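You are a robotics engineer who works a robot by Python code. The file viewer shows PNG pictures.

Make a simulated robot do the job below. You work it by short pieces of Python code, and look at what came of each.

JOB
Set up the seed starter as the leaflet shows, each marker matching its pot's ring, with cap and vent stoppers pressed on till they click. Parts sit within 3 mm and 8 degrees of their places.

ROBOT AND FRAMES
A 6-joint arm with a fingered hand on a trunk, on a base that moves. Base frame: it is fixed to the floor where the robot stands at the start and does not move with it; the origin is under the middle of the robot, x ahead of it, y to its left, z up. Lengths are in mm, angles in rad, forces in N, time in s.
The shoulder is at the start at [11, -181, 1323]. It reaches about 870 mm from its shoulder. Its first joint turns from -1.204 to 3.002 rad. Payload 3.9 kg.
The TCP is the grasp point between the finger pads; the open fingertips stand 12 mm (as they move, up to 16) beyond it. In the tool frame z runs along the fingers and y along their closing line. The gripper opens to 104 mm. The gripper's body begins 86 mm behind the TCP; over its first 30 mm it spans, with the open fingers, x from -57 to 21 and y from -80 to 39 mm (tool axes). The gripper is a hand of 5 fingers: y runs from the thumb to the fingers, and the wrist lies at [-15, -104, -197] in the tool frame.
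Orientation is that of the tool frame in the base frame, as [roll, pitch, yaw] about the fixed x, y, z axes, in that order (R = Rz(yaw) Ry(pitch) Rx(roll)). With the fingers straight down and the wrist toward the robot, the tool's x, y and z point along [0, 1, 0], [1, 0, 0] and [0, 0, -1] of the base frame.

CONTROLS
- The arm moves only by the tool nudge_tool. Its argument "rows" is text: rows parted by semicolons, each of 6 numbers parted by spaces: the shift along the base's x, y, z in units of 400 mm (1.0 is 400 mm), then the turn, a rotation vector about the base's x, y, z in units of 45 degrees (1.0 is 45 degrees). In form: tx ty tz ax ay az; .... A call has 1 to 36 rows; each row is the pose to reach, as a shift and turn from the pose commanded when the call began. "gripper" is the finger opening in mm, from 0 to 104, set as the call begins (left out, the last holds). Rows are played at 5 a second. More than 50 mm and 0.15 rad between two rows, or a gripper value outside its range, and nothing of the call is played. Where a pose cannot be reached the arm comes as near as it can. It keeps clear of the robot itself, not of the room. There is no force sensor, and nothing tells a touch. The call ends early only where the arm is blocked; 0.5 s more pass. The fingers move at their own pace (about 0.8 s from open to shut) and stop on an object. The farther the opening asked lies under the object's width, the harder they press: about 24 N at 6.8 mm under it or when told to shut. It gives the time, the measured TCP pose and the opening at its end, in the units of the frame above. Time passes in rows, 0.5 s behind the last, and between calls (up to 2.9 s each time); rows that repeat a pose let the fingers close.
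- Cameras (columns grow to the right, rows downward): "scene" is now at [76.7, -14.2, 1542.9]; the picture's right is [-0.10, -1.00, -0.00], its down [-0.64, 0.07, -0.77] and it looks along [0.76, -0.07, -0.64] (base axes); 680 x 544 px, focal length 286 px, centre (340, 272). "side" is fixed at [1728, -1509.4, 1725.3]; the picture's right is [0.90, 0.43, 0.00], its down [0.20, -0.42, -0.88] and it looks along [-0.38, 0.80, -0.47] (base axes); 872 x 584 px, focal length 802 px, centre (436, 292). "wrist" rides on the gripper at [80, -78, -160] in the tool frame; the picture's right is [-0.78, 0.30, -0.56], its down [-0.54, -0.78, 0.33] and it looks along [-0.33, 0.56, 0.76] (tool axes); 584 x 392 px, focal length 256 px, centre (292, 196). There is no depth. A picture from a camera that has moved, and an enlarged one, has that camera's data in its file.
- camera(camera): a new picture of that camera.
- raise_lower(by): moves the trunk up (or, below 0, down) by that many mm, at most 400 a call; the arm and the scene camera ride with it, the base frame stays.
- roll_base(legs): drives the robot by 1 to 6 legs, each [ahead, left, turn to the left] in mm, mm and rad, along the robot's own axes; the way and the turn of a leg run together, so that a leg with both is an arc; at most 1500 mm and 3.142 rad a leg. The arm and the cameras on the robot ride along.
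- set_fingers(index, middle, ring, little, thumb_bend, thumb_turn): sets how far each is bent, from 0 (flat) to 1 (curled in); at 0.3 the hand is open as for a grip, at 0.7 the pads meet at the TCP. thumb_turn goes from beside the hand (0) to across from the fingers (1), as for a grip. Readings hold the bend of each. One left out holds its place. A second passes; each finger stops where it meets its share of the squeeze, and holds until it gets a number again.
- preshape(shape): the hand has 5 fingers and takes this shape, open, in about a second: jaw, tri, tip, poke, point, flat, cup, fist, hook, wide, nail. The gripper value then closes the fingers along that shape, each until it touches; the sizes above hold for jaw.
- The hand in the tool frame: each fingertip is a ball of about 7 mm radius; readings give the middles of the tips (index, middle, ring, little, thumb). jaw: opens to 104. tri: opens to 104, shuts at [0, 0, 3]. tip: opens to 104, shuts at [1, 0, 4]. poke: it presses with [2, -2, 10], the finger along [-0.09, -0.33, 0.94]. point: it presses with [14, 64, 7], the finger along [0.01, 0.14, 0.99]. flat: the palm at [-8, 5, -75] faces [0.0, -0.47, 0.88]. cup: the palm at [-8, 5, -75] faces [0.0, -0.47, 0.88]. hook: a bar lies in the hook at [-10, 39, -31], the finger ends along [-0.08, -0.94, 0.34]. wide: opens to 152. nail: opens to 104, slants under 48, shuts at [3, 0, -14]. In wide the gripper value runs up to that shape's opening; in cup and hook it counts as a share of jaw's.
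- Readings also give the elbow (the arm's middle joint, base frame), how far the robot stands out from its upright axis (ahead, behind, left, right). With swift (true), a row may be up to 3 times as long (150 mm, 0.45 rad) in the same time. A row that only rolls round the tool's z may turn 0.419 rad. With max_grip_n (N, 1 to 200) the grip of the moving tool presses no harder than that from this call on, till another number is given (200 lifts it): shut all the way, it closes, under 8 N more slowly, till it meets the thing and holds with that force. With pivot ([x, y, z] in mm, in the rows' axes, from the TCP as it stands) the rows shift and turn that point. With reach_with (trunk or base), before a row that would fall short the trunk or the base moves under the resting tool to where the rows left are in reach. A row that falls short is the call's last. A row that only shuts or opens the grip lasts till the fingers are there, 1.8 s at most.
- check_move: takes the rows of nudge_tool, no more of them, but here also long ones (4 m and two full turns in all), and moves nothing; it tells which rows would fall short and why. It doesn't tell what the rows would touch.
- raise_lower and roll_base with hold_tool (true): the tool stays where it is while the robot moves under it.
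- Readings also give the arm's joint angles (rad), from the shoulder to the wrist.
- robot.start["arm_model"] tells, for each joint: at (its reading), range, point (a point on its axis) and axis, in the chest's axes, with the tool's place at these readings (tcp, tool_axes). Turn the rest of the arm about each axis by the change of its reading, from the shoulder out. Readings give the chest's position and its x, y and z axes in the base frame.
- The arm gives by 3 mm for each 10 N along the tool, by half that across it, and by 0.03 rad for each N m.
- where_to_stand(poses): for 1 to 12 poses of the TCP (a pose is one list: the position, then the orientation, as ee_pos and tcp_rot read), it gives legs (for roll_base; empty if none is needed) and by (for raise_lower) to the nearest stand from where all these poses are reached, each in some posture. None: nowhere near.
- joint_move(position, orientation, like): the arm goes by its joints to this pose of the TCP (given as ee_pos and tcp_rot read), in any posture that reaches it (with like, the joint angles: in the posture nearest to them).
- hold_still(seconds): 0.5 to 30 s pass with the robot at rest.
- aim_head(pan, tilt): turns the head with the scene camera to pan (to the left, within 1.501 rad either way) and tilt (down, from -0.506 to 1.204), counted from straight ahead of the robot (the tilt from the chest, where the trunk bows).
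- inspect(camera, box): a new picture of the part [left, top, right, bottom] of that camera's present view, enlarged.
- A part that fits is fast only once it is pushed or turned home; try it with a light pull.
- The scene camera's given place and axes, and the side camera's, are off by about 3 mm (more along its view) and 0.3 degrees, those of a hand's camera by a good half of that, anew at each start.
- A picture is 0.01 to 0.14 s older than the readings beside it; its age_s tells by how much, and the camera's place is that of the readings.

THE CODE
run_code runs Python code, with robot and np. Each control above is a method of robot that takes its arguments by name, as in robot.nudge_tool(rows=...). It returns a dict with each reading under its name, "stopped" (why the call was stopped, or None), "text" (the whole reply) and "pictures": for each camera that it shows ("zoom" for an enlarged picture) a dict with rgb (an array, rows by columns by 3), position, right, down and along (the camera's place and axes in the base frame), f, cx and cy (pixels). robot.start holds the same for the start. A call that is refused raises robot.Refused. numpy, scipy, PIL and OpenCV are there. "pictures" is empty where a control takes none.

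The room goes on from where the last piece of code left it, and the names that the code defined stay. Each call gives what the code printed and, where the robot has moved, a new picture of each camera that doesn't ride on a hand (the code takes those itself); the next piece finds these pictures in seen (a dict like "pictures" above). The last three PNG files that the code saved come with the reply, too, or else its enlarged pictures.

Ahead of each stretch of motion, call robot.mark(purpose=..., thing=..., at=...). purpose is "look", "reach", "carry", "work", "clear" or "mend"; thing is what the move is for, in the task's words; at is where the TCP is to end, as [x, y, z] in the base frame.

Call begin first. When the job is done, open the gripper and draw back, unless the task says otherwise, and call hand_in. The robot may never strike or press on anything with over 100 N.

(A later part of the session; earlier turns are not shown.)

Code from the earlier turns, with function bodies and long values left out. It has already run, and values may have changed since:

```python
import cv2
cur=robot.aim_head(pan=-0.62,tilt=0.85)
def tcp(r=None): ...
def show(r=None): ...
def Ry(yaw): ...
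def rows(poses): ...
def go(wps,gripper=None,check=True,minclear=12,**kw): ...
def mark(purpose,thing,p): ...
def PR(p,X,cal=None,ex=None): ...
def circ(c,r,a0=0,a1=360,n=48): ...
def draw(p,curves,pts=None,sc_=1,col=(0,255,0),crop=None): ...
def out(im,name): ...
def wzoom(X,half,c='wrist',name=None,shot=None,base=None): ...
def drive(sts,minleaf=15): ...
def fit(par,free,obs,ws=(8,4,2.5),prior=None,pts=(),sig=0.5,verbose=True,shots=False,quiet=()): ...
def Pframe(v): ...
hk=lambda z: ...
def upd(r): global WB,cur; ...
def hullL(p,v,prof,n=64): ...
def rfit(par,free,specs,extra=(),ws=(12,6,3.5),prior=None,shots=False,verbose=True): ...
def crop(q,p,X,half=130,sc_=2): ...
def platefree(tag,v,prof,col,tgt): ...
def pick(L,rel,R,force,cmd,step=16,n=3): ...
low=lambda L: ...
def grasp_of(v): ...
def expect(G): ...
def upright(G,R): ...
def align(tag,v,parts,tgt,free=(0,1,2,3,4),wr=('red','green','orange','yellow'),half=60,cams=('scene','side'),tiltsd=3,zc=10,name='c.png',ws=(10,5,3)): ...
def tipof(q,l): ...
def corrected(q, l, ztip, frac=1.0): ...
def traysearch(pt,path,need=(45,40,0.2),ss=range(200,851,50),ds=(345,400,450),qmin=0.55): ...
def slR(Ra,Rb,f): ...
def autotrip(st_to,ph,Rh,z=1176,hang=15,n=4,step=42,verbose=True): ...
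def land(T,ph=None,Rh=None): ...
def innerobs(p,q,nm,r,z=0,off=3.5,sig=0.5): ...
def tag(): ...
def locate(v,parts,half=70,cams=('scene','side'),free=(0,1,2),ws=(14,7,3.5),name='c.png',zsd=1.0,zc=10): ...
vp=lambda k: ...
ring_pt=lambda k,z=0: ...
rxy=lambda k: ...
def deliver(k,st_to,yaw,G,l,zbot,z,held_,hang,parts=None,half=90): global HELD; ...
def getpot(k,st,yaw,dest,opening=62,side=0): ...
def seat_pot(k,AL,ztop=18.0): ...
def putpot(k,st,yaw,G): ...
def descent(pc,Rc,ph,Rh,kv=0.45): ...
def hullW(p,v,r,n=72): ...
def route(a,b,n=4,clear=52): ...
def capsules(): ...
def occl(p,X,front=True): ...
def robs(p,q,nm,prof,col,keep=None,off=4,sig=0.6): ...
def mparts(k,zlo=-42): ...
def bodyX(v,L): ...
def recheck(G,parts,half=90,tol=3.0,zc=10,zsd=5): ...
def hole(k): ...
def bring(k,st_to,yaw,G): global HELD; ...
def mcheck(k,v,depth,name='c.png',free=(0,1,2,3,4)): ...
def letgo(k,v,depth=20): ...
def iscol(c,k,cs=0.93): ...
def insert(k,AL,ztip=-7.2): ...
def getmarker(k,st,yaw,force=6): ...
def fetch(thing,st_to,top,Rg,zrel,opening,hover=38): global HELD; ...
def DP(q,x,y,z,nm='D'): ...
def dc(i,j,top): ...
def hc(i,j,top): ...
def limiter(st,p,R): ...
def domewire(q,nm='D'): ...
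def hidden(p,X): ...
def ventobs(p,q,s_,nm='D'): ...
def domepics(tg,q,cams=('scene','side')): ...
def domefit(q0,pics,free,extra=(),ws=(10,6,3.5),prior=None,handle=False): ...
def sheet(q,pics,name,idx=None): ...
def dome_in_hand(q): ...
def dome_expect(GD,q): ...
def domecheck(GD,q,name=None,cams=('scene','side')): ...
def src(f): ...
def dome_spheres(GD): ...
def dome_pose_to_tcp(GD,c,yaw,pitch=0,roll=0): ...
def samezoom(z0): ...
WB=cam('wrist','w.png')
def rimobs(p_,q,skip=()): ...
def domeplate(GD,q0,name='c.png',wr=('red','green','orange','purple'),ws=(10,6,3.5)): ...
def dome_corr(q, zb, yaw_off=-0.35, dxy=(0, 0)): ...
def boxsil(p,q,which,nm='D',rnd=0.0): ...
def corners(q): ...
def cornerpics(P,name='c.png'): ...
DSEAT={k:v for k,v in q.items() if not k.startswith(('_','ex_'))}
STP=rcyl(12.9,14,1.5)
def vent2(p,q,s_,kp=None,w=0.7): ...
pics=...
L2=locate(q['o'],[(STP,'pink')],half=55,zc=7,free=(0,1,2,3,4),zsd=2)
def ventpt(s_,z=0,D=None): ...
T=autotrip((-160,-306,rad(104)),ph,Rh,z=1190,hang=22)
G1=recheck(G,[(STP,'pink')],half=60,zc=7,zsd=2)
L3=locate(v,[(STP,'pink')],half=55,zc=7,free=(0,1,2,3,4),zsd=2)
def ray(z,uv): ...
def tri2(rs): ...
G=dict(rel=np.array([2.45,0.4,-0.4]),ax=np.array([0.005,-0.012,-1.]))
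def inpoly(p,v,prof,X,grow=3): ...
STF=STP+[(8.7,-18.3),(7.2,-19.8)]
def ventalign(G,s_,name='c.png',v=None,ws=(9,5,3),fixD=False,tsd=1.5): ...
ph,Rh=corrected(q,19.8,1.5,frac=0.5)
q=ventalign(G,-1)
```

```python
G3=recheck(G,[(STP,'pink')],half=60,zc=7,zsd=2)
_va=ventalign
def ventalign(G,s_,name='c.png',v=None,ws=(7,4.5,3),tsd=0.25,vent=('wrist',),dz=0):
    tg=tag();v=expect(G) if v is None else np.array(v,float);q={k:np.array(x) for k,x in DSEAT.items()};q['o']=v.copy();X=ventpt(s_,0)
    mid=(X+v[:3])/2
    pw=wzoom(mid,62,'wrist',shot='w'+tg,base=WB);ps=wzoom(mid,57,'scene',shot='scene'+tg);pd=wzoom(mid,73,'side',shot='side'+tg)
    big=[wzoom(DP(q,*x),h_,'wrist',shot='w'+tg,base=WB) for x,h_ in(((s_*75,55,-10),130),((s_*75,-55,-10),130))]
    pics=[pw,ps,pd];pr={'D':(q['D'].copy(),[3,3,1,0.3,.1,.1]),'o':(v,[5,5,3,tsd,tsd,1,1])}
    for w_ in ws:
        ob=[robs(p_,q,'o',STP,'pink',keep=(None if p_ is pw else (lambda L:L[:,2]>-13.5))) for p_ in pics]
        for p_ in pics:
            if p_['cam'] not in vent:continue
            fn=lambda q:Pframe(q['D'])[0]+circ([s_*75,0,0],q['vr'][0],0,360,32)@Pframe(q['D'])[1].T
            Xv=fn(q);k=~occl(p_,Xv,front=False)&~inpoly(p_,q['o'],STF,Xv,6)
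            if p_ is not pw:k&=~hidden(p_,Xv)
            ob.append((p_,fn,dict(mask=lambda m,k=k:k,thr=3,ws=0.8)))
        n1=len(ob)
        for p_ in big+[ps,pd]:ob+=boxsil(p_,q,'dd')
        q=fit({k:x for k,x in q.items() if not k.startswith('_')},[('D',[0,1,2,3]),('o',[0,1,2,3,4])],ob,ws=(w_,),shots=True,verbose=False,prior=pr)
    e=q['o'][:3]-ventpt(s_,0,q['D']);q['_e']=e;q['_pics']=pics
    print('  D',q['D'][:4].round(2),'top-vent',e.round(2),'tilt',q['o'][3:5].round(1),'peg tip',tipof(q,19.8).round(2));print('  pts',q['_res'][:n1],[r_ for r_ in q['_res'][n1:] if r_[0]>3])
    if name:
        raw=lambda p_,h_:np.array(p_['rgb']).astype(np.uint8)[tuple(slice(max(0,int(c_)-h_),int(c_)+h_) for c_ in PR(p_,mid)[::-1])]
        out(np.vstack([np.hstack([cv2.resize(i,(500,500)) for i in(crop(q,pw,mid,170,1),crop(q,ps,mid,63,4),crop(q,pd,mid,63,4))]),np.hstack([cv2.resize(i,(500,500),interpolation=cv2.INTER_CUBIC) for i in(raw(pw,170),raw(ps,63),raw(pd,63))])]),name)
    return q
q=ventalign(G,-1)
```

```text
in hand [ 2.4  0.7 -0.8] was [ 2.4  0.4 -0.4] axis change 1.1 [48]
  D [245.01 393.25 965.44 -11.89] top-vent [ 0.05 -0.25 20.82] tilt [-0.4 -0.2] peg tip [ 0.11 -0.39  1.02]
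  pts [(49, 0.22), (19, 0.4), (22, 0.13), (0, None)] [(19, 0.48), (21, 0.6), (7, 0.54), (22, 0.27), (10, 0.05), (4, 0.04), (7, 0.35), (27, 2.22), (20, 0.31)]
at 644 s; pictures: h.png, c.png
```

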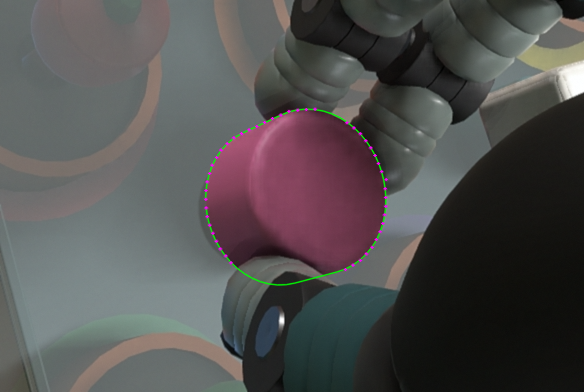

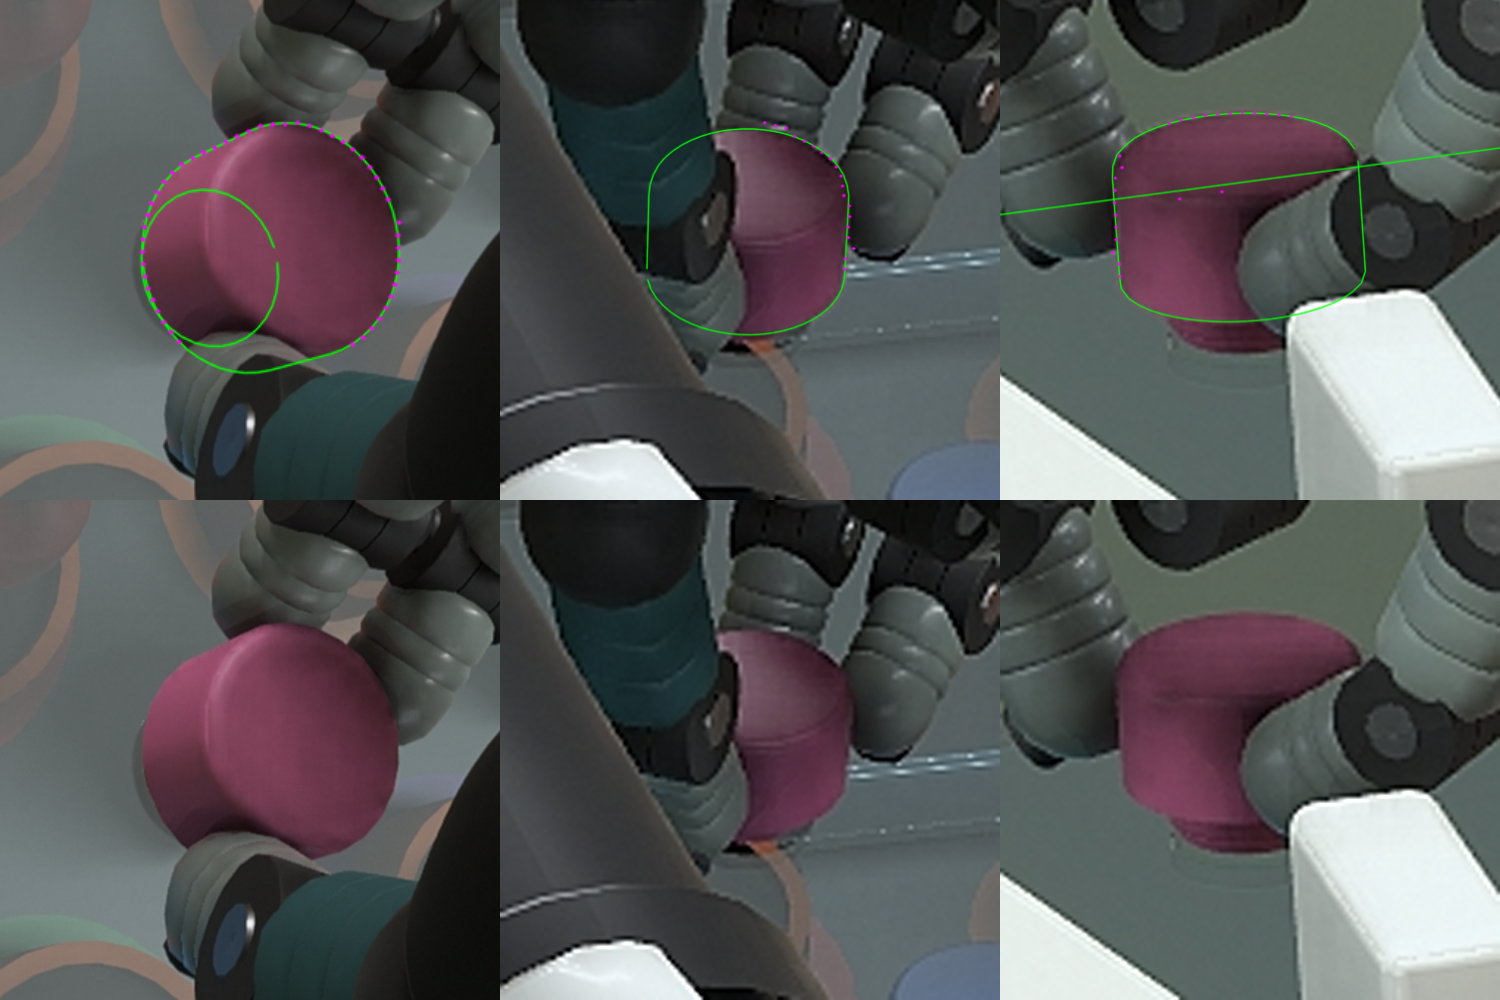

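```python
p,R=tcp();e=tipof(q,19.8)
mark('work','vent stopper',p-[0,0,7])
d=np.array([-e[0],-e[1],0])
upd(robot.nudge_tool(rows=rows([(p+d+[0,0,-z],R) for z in(1.5,4,6.8)])));show();print(np.array(cur['fingertips'])[[0,1,4]].tolist(),cur['raw'][0])
ZL=[(-6.8,)]
q=ventalign(G,-1)
G3=recheck(G,[(STP,'pink')],half=60,zc=7,zsd=2,tol=9)
```

```text
t 645.2 tcp [173.3 408.4 979.6] yaw 34.98 zaxis [-0.0111, -0.0077, -0.9999] grip 19.0 stand (-160.7 -308.0 104.12 1323) q [0.916, 0.309, 0.0, 0.721, -0.347, -1.306, 1.028]
[[8.8, 17.1, 3.5], [-9.6, 15.3, 3.6], [0.0, -17.6, 2.3]] [643.3, 49.7, 979.2]
  D [245.44 393.74 964.58 -12.02] top-vent [-0.98  0.56 17.05] tilt [-0.3  0.1] peg tip [-1.    0.46 -2.75]
  pts [(48, 0.7), (18, 1.07), (23, 0.33), (0, None)] [(18, 0.6), (18, 0.5), (7, 0.96), (21, 0.32), (10, 0.16), (4, 0.12), (7, 0.24), (27, 0.16), (21, 0.38)]
  in hand [ 2.3  0.7 -0.9] was [ 2.4  0.4 -0.4] axis change 0.7 [48]
at 645 s; pictures: scene, side, c.png, h.png
```

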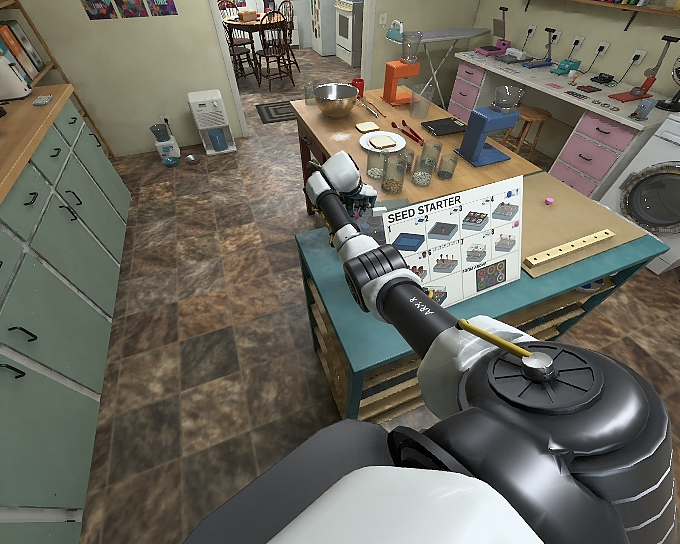

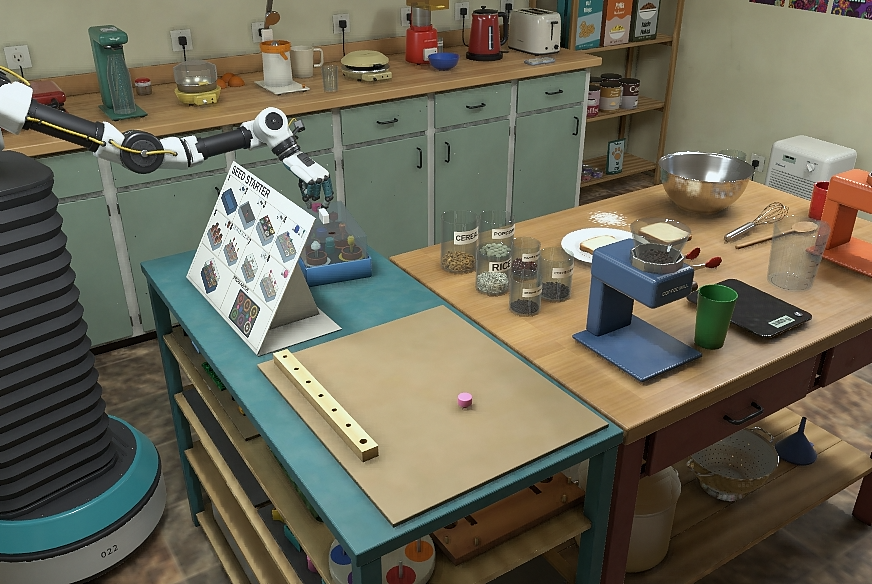

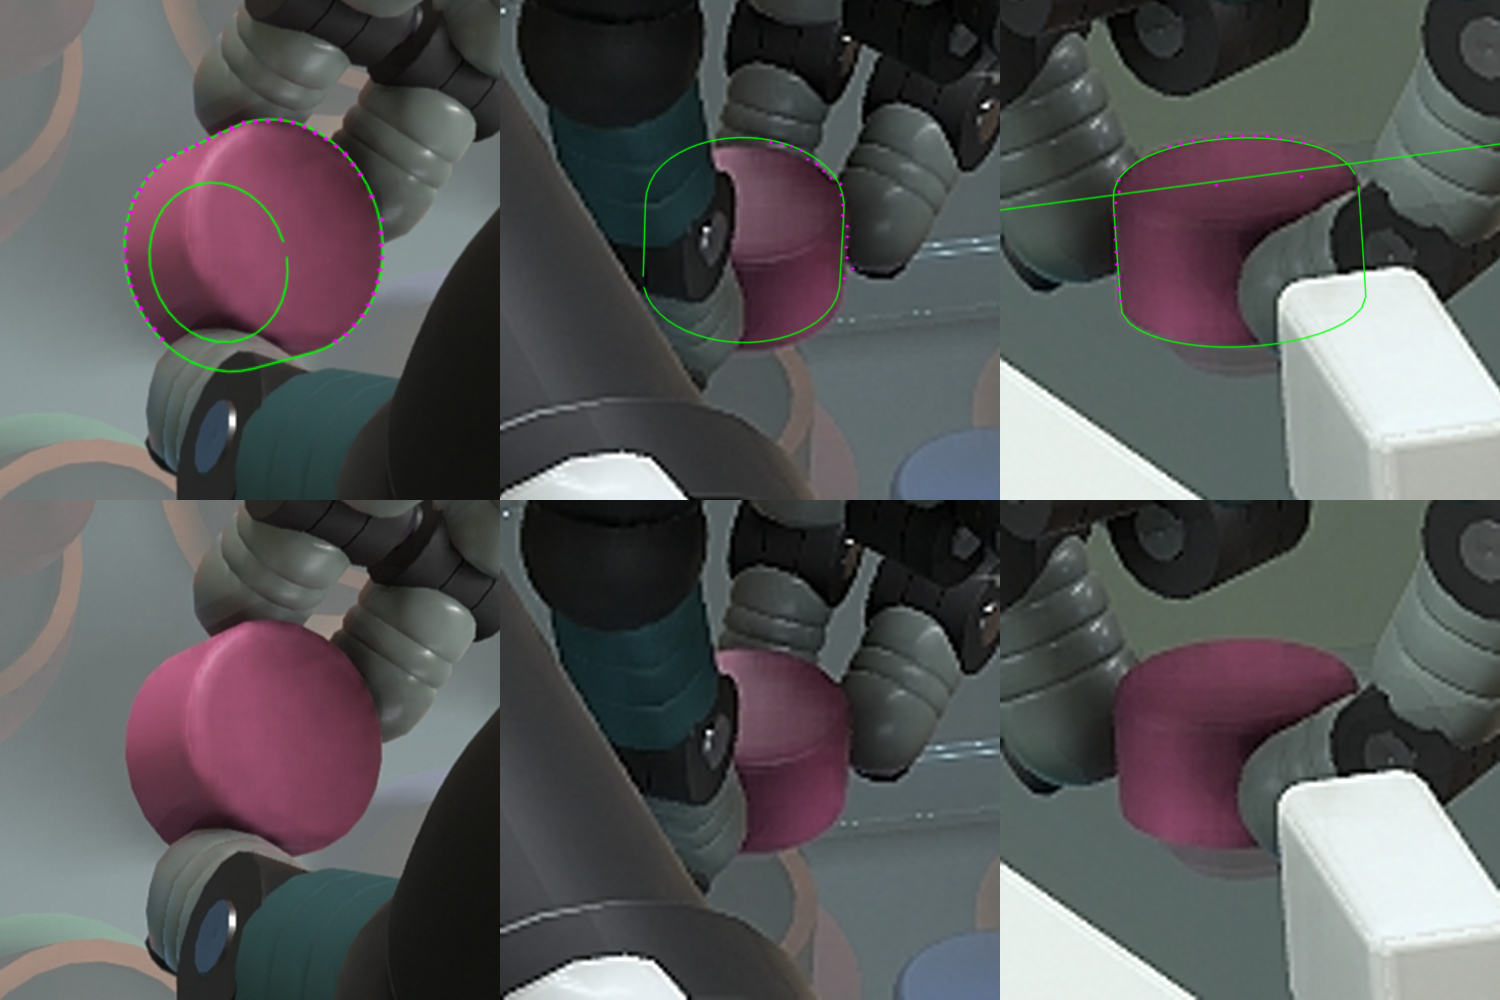

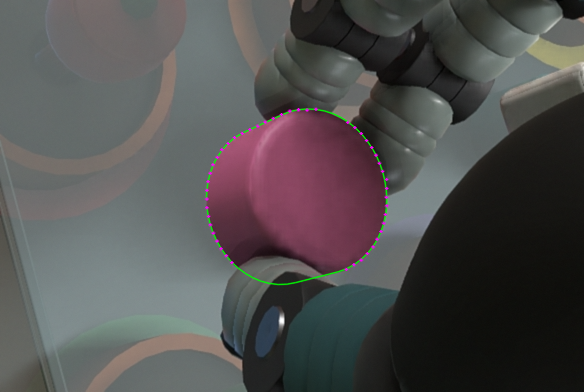

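```python
def sideshot(s_):
    z=wzoom(ventpt(s_,8),22,'side');return z
def topz(z,s_,du=(-4,0,4)):
    # height of the stopper's far top edge over the vent, from the pink boundary in the fixed side camera
    v=np.r_[ventpt(s_,14),0,0,0,0];q=rfit(dict(o=v),[('o',[1,2])],[(z,'o',STP,'pink',lambda L:L[:,2]>-6)],ws=(40,20,8),verbose=False);return q['o'][:3]-ventpt(s_,0),q['_res']
SS=[sideshot(-1)];print(topz(SS[-1],-1))
p,R=tcp()
upd(robot.nudge_tool(rows=rows([(p+[0,0,-z],R) for z in(0,2,4.5,7,7.5)]),gripper=5,max_grip_n=20));show();print(np.array(cur['fingertips'])[[0,1,4]].tolist(),cur['raw'][0])
SS.append(sideshot(-1));print(topz(SS[-1],-1))
def strip(L,name='c.png'):out(np.hstack([np.array(z['rgb']).astype(np.uint8)[60:520,200:680] for z in L]),name)
strip(SS)
G3=recheck(G,[(STP,'pink')],half=60,zc=7,zsd=2,tol=9)
```

```text
(array([ 0.  , -0.97, 16.11]), [(18, 0.3)])
t 646.3 tcp [173.5 409.5 979.1] yaw 35.12 zaxis [-0.0088, -0.0004, -1.0] grip 17.7 stand (-160.8 -308.0 104.12 1323) q [0.916, 0.309, 0.0, 0.71, -0.351, -1.288, 1.035]
[[8.3, 15.9, 4.5], [-8.7, 13.4, 4.1], [-0.2, -16.7, 2.8]] [643.7, 50.0, 978.7]
(array([ 0.  , -0.52, 15.74]), [(16, 0.35)])
  in hand [ 2.1  0.8 -1. ] was [ 2.4  0.4 -0.4] axis change 0.9 [47]
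at 646 s; pictures: scene, side, c.png, h.png
```

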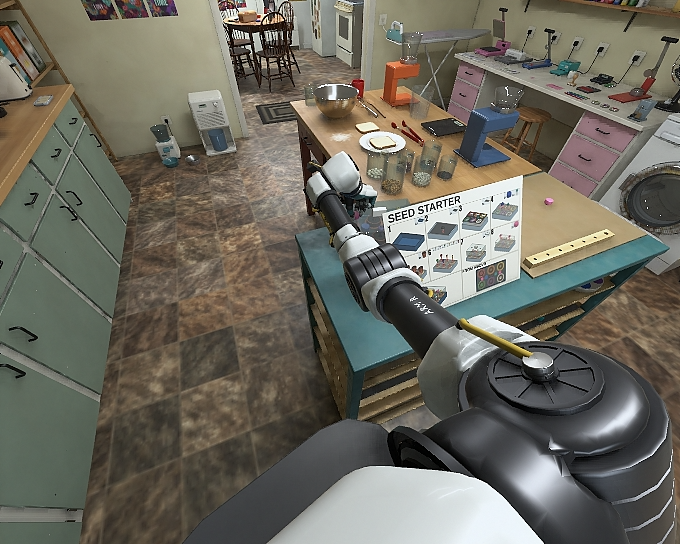

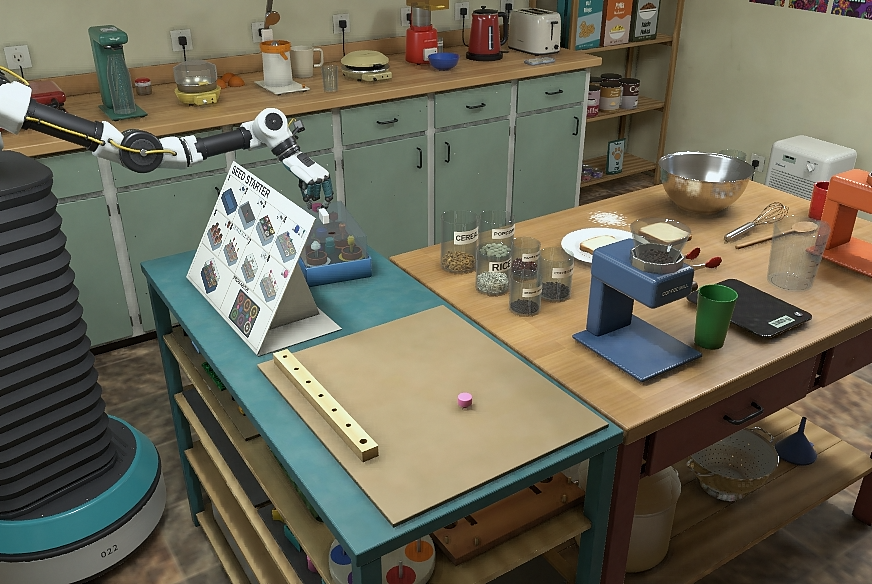

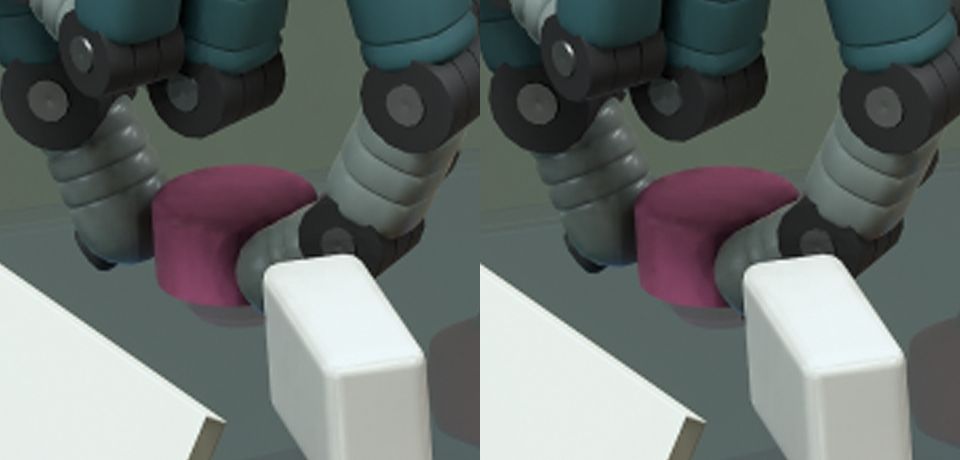

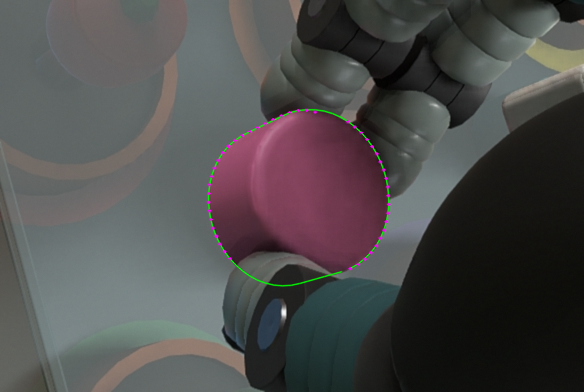

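```python
def recrop(z,z0):
    # resample zoom z into the frame of zoom z0 (same fixed camera)
    s=z0['f']/z['f'];M=np.array([[s,0,z0['cx']-s*z['cx']],[0,s,z0['cy']-s*z['cy']]]);H,W=z0['rgb'].shape[:2]
    return cv2.warpAffine(np.array(z['rgb']).astype(np.uint8),M,(W,H),flags=cv2.INTER_CUBIC)
z0=wzoom(ventpt(-1,6),14,'side');old=recrop(pics[2],z0)
enh=lambda im:np.clip((im.astype(float)-[70,85,85])*5+128,0,255).astype(np.uint8)
X=ventpt(-1,0);cs=[circ(X,9.25,0,359.9),circ(X-[0,0,3],9.25,0,359.9)]
zo=dict(z0);zo['rgb']=enh(old);a=draw(zo,cs,col=(255,0,0));b=draw(z0,[circ(X,12.9,0,359.9),circ(X+[0,0,12.5],12.9,0,359.9),circ(X+[0,0,14],11.4,0,359.9),circ(X-[0,0,5.8],7.2,0,359.9)])
out(np.vstack([np.hstack([a,b]),np.hstack([enh(old),np.array(z0['rgb']).astype(np.uint8)])]),'c.png')
```

```text
at 646 s; pictures: c.png
```

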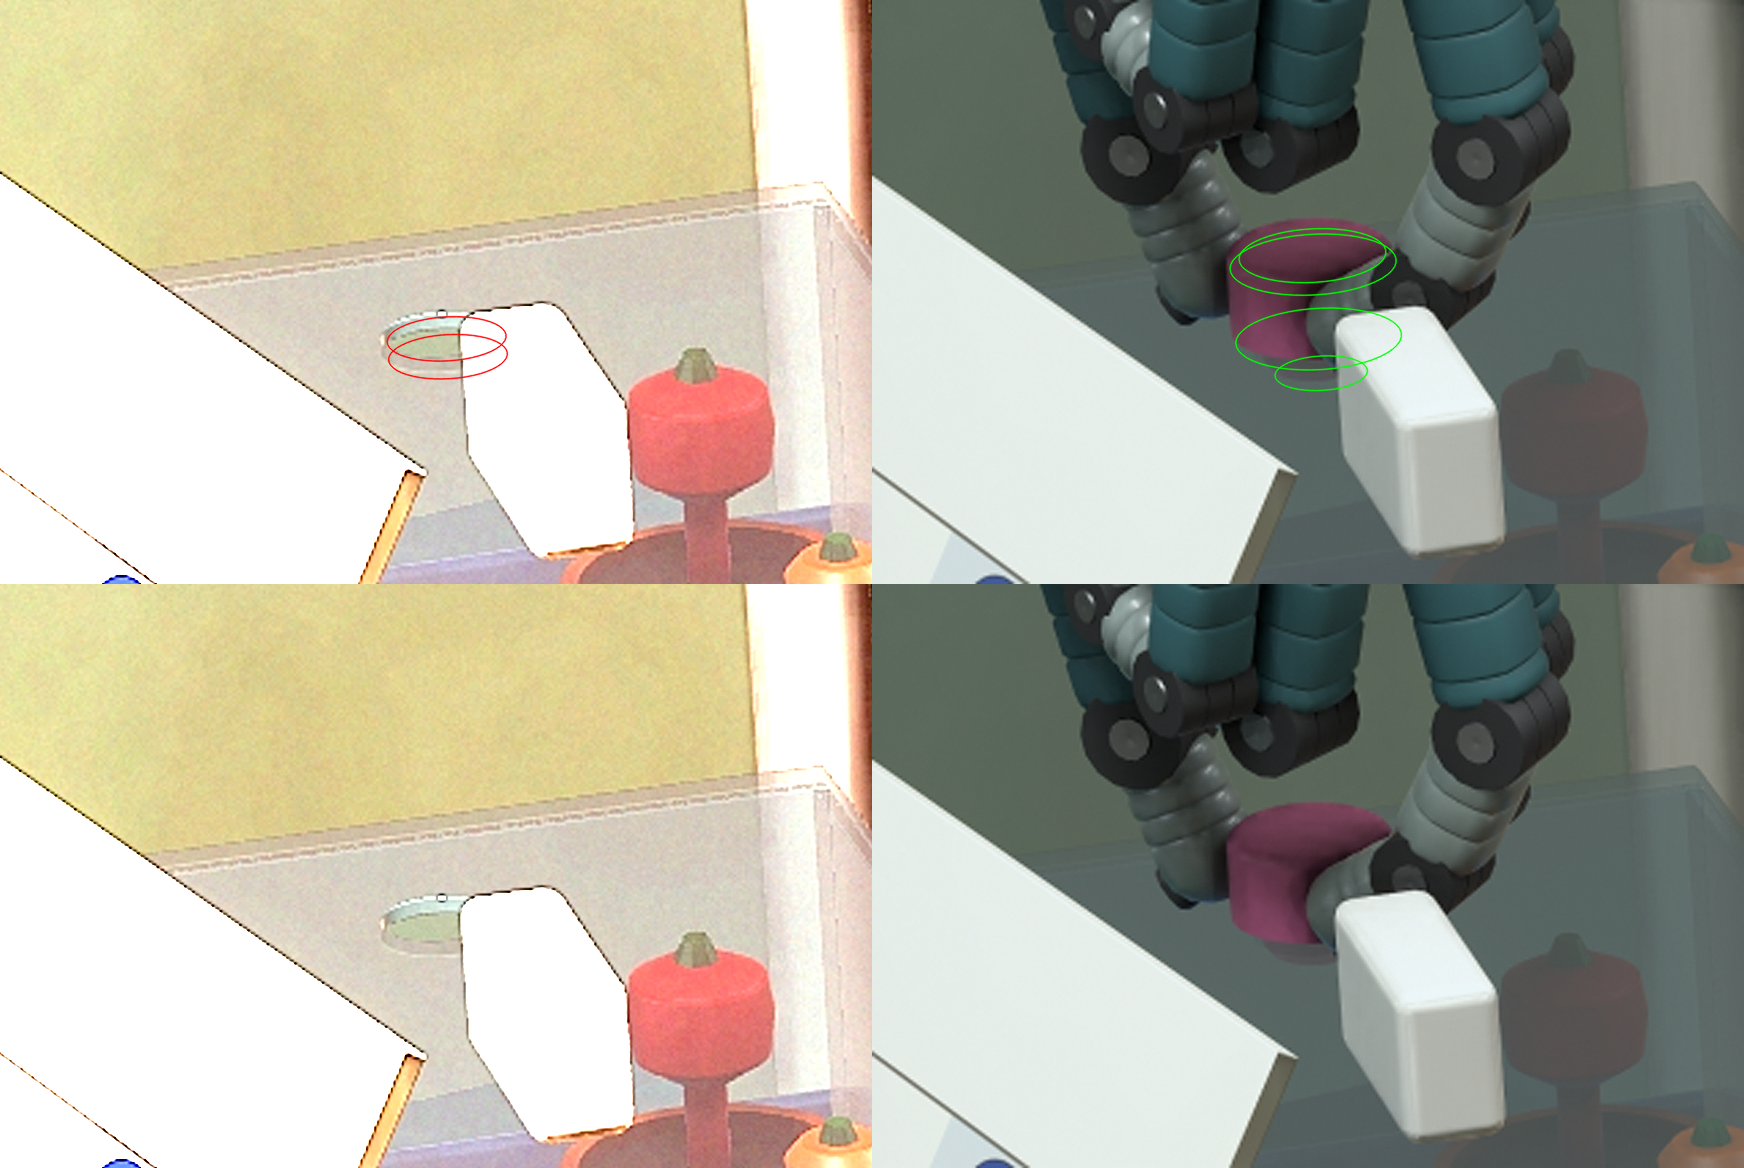

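```python
p,R=tcp()
upd(robot.nudge_tool(rows=rows([(p+[0,-0.3,-z],R) for z in(1.5,3.2,3.2)]),gripper=0,max_grip_n=24));show();print(np.array(cur['fingertips'])[[0,1,4]].tolist(),cur['raw'][0])
SS.append(sideshot(-1));print(topz(SS[-1],-1))
strip(SS)
G3=recheck(G,[(STP,'pink')],half=60,zc=7,zsd=2,tol=9)
```

```text
t 647.0 tcp [174.  407.9 977.8] yaw 34.95 zaxis [-0.0076, 0.0033, -1.0] grip 17.8 stand (-160.8 -308.0 104.12 1323) q [0.915, 0.311, 0.0, 0.709, -0.353, -1.285, 1.04]
[[9.1, 16.5, 3.4], [-9.2, 14.0, 3.2], [-0.1, -15.9, 1.6]] [644.2, 49.3, 979.1]
(array([ 0.  , -0.46, 15.64]), [(15, 0.18)])
  in hand [ 2.5  0.8 -1.4] was [ 2.4  0.4 -0.4] axis change 1.3 [47]
at 647 s; pictures: scene, side, c.png, h.png
```

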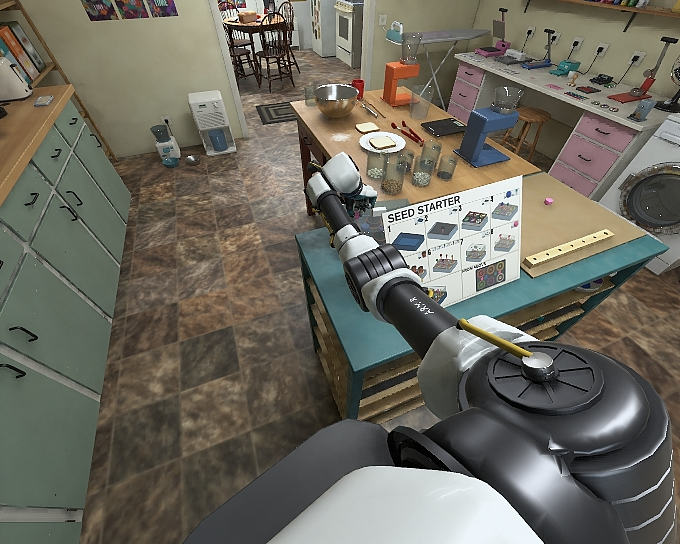

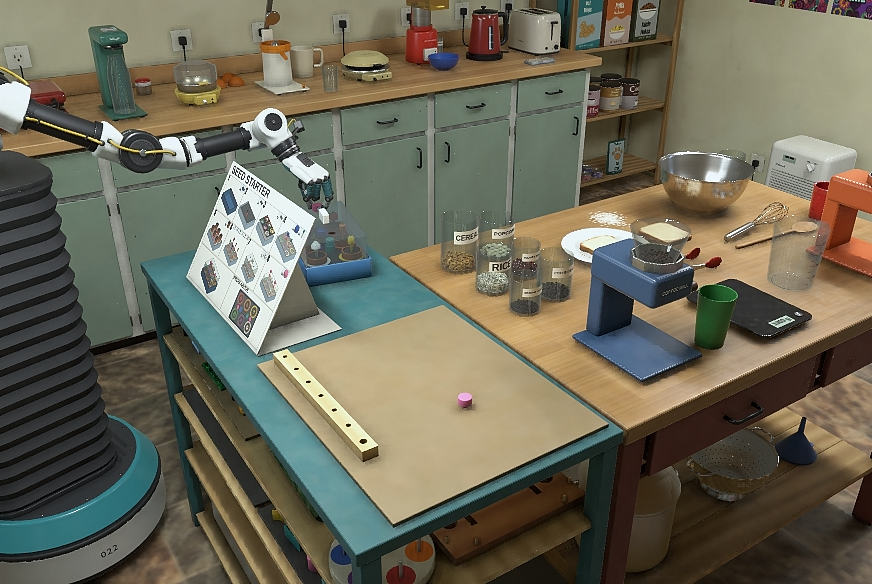

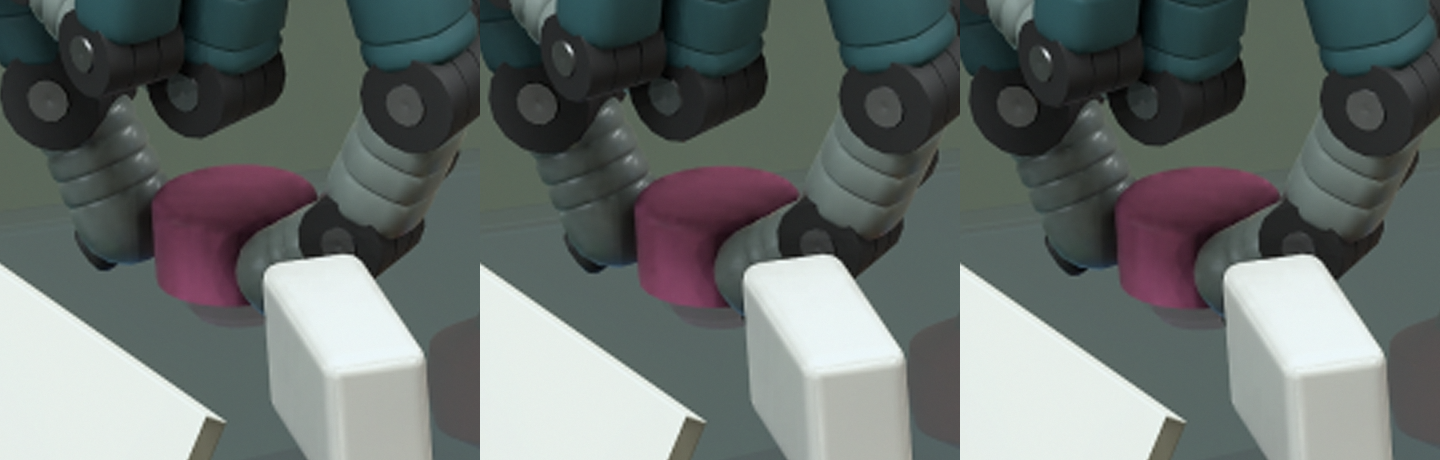

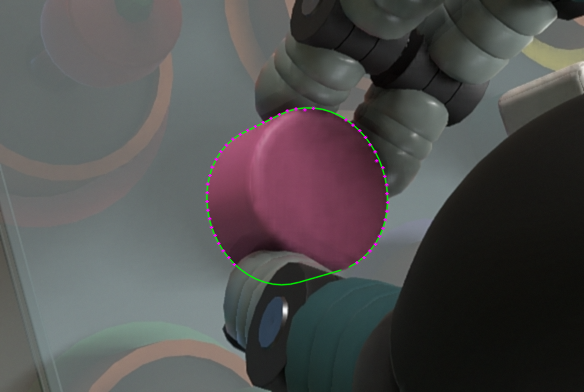

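```python
z1=wzoom(ventpt(-1,3),7,'side');old=recrop(pics[2],z1);new=np.array(z1['rgb']).astype(np.uint8)
enh2=lambda im,g=4:np.clip((im.astype(float)-[72,82,82])*g+128,0,255).astype(np.uint8)
z2=wzoom(ventpt(-1,5),9,'scene');z3=wzoom(ventpt(-1,5),49,'wrist',base=WB)
out(np.vstack([np.hstack([enh2(old),enh2(new)]),np.hstack([cv2.resize(enh2(np.array(z2['rgb']),2.5),(872,698))[50:634],cv2.resize(enh2(np.array(z3['rgb']),2),(872,584))])]),'c.png')
```

```text
at 647 s; pictures: c.png
```

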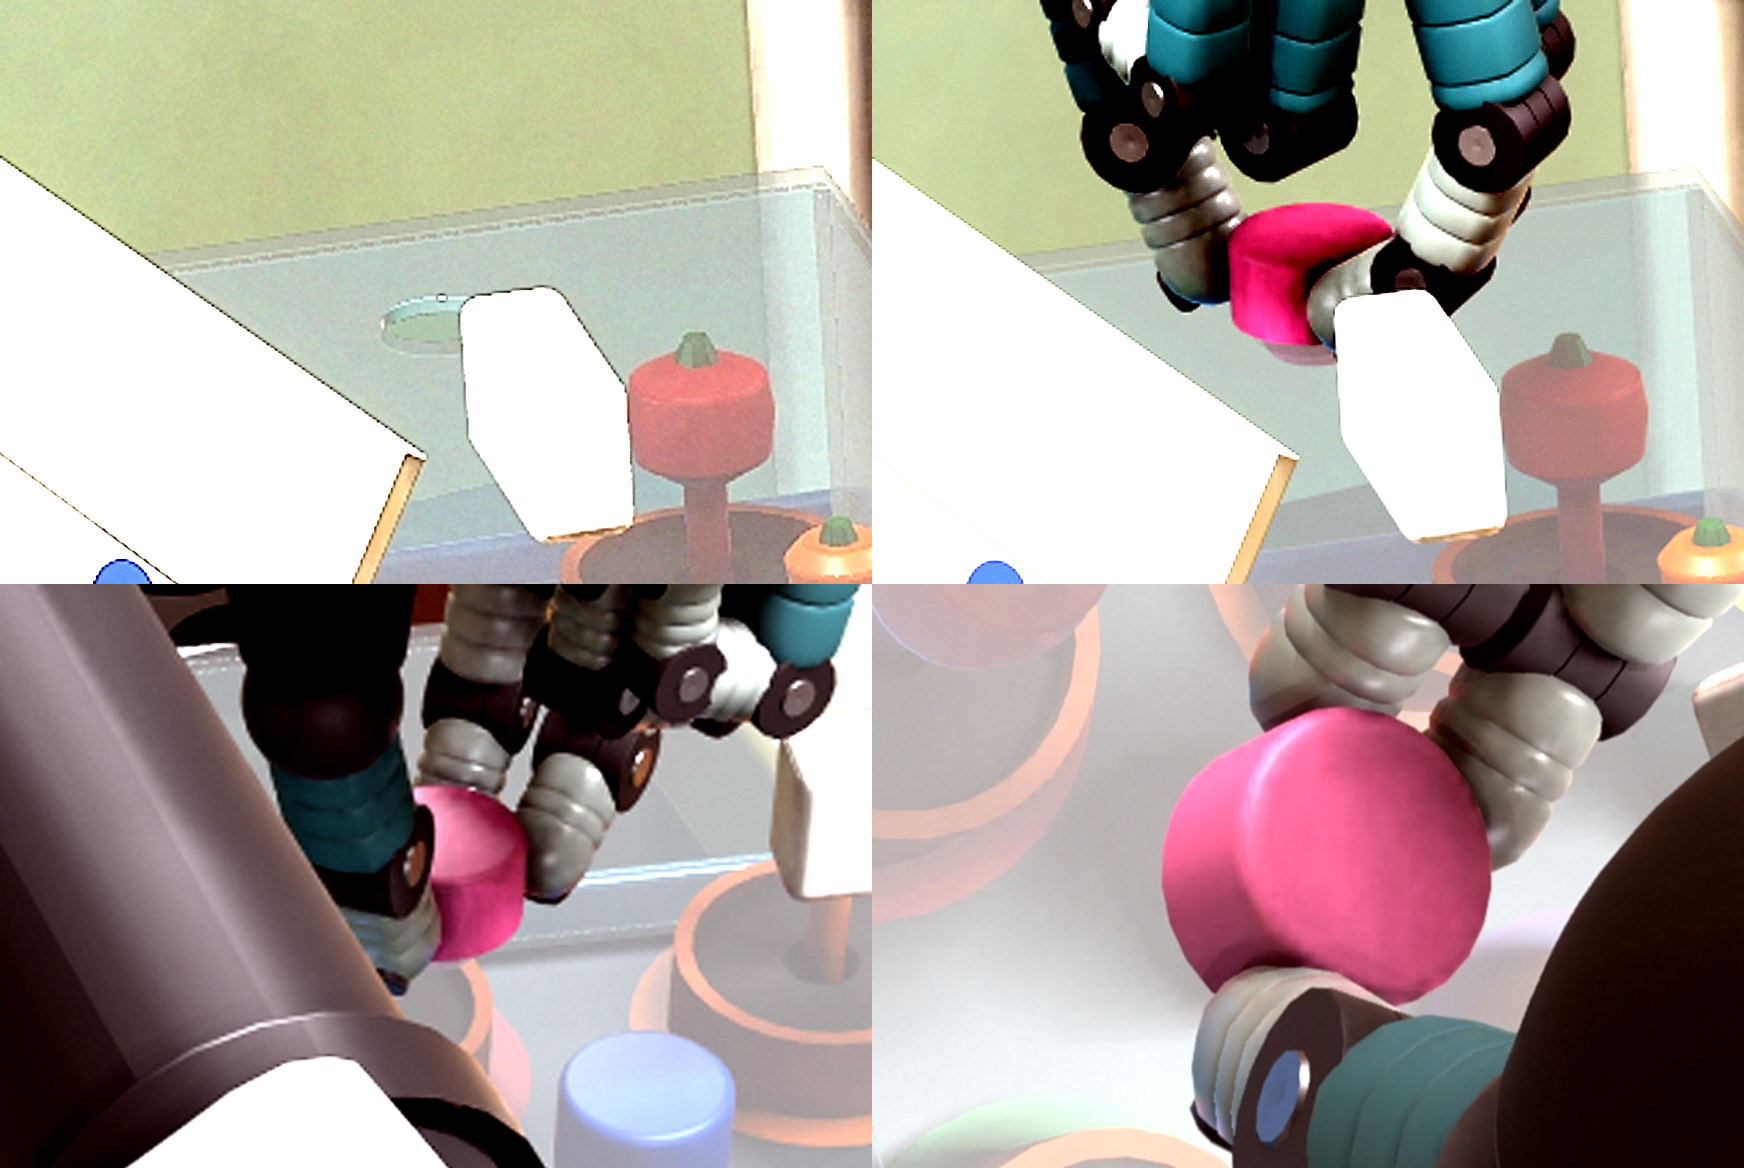

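```python
p,R=tcp()
mark('mend','vent stopper',p+[0,0,4])
upd(robot.nudge_tool(rows=rows([(p+[0,0,z],R) for z in(5,10,12)]),max_grip_n=8));show()
SS.append(sideshot(-1));print(topz(SS[-1],-1))
p,R=tcp()
upd(robot.nudge_tool(rows=rows([(p+[0,0,z],R) for z in(0,1.5,3.2)]),gripper=31));show();print(np.array(cur['fingertips'])[[0,1,4]].tolist(),cur['raw'][0])
SS.append(sideshot(-1));print(topz(SS[-1],-1))
strip(SS[-3:])
L=locate(np.r_[ventpt(-1,15.3),0,0,0,0],[(STP,'pink')],half=60,zc=7,name='h.png')
```

```text
t 648.1 tcp [174.2 406.6 980.9] yaw 35.01 zaxis [-0.0106, -0.0104, -0.9999] grip 19.2 stand (-160.7 -308.0 104.12 1322) q [0.909, 0.311, 0.0, 0.735, -0.344, -1.312, 1.025]
(array([ 0.  , -1.47, 16.16]), [(16, 0.36)])
t 649.8 tcp [171.9 407.  982.5] yaw 35.02 zaxis [-0.0113, -0.011, -0.9999] grip 31.8 stand (-160.8 -308.0 104.12 1322) q [0.911, 0.311, 0.0, 0.744, -0.344, -1.323, 1.021]
[[8.7, 23.0, 4.0], [-9.4, 22.6, 3.6], [0.2, -24.2, 3.1]] [643.0, 47.8, 985.0]
(array([ 0.  , -1.6 , 15.94]), [(25, 0.22)])
  part [170.99 409.33 980.56   0.     0.  ] hand corr [-0.1 -0.3  1. ] in tool [2.57 0.96 2.96] [(57, 0.27), (30, 0.16), (44, 0.2)]
at 650 s; pictures: scene, side, c.png, h.png
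```

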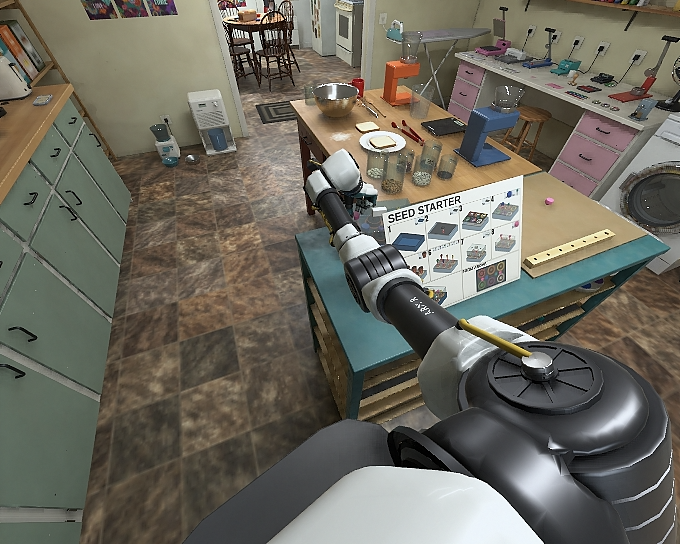

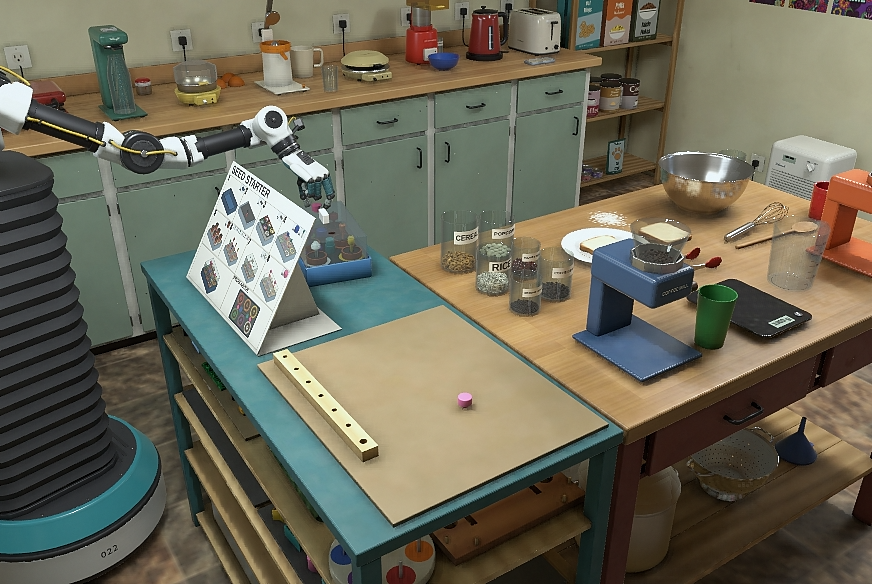

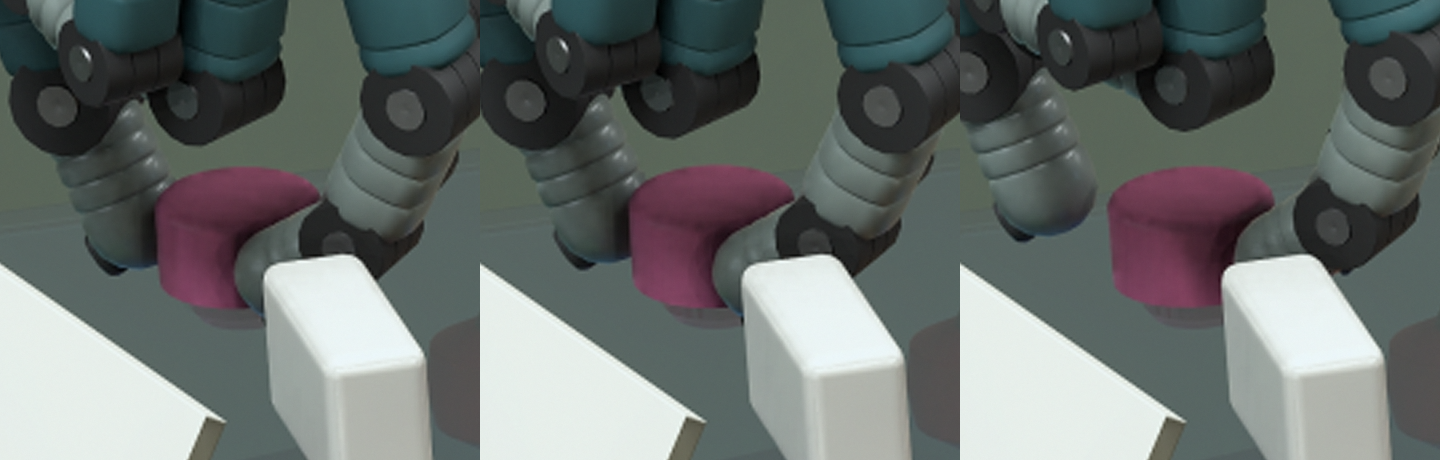

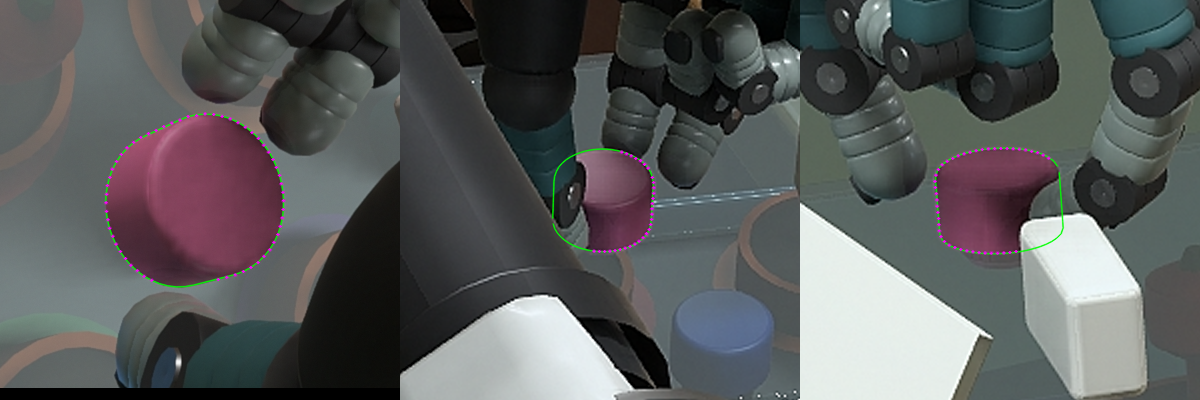

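```python
p,R=tcp();d=R@(L['_G']['rel']-np.array([2.4,0.6,2.1]));print(d)
mark('work','vent stopper',p-[0,0,2])
upd(robot.nudge_tool(rows=rows([(p+d,R)]*3),gripper=0,max_grip_n=24));show();print(np.array(cur['fingertips'])[[0,1,4]].tolist(),cur['raw'][0])
SS.append(sideshot(-1));print(topz(SS[-1],-1))
G=dict(rel=np.array([2.4,0.6,2.1]),ax=G['ax'])
G3=recheck(G,[(STP,'pink')],half=60,zc=7,zsd=2,tol=9)
strip(SS[-3:])
```

```text
[ 0.18  0.34 -0.87]
t 651.4 tcp [172.3 408.3 982.8] yaw 35.05 zaxis [-0.011, -0.0101, -0.9999] grip 17.0 stand (-160.8 -308.0 104.12 1322) q [0.915, 0.311, 0.0, 0.735, -0.344, -1.318, 1.023]
[[8.7, 15.4, 3.9], [-8.9, 14.1, 3.1], [0.4, -17.1, 2.8]] [643.2, 50.0, 984.2]
(array([ 0.  , -1.48, 16.34]), [(14, 0.28)])
  in hand [2.3 0.6 2.3] was [2.4 0.6 2.1] axis change 1.5 [35]
at 651 s; pictures: scene, side, h.png, c.png
```

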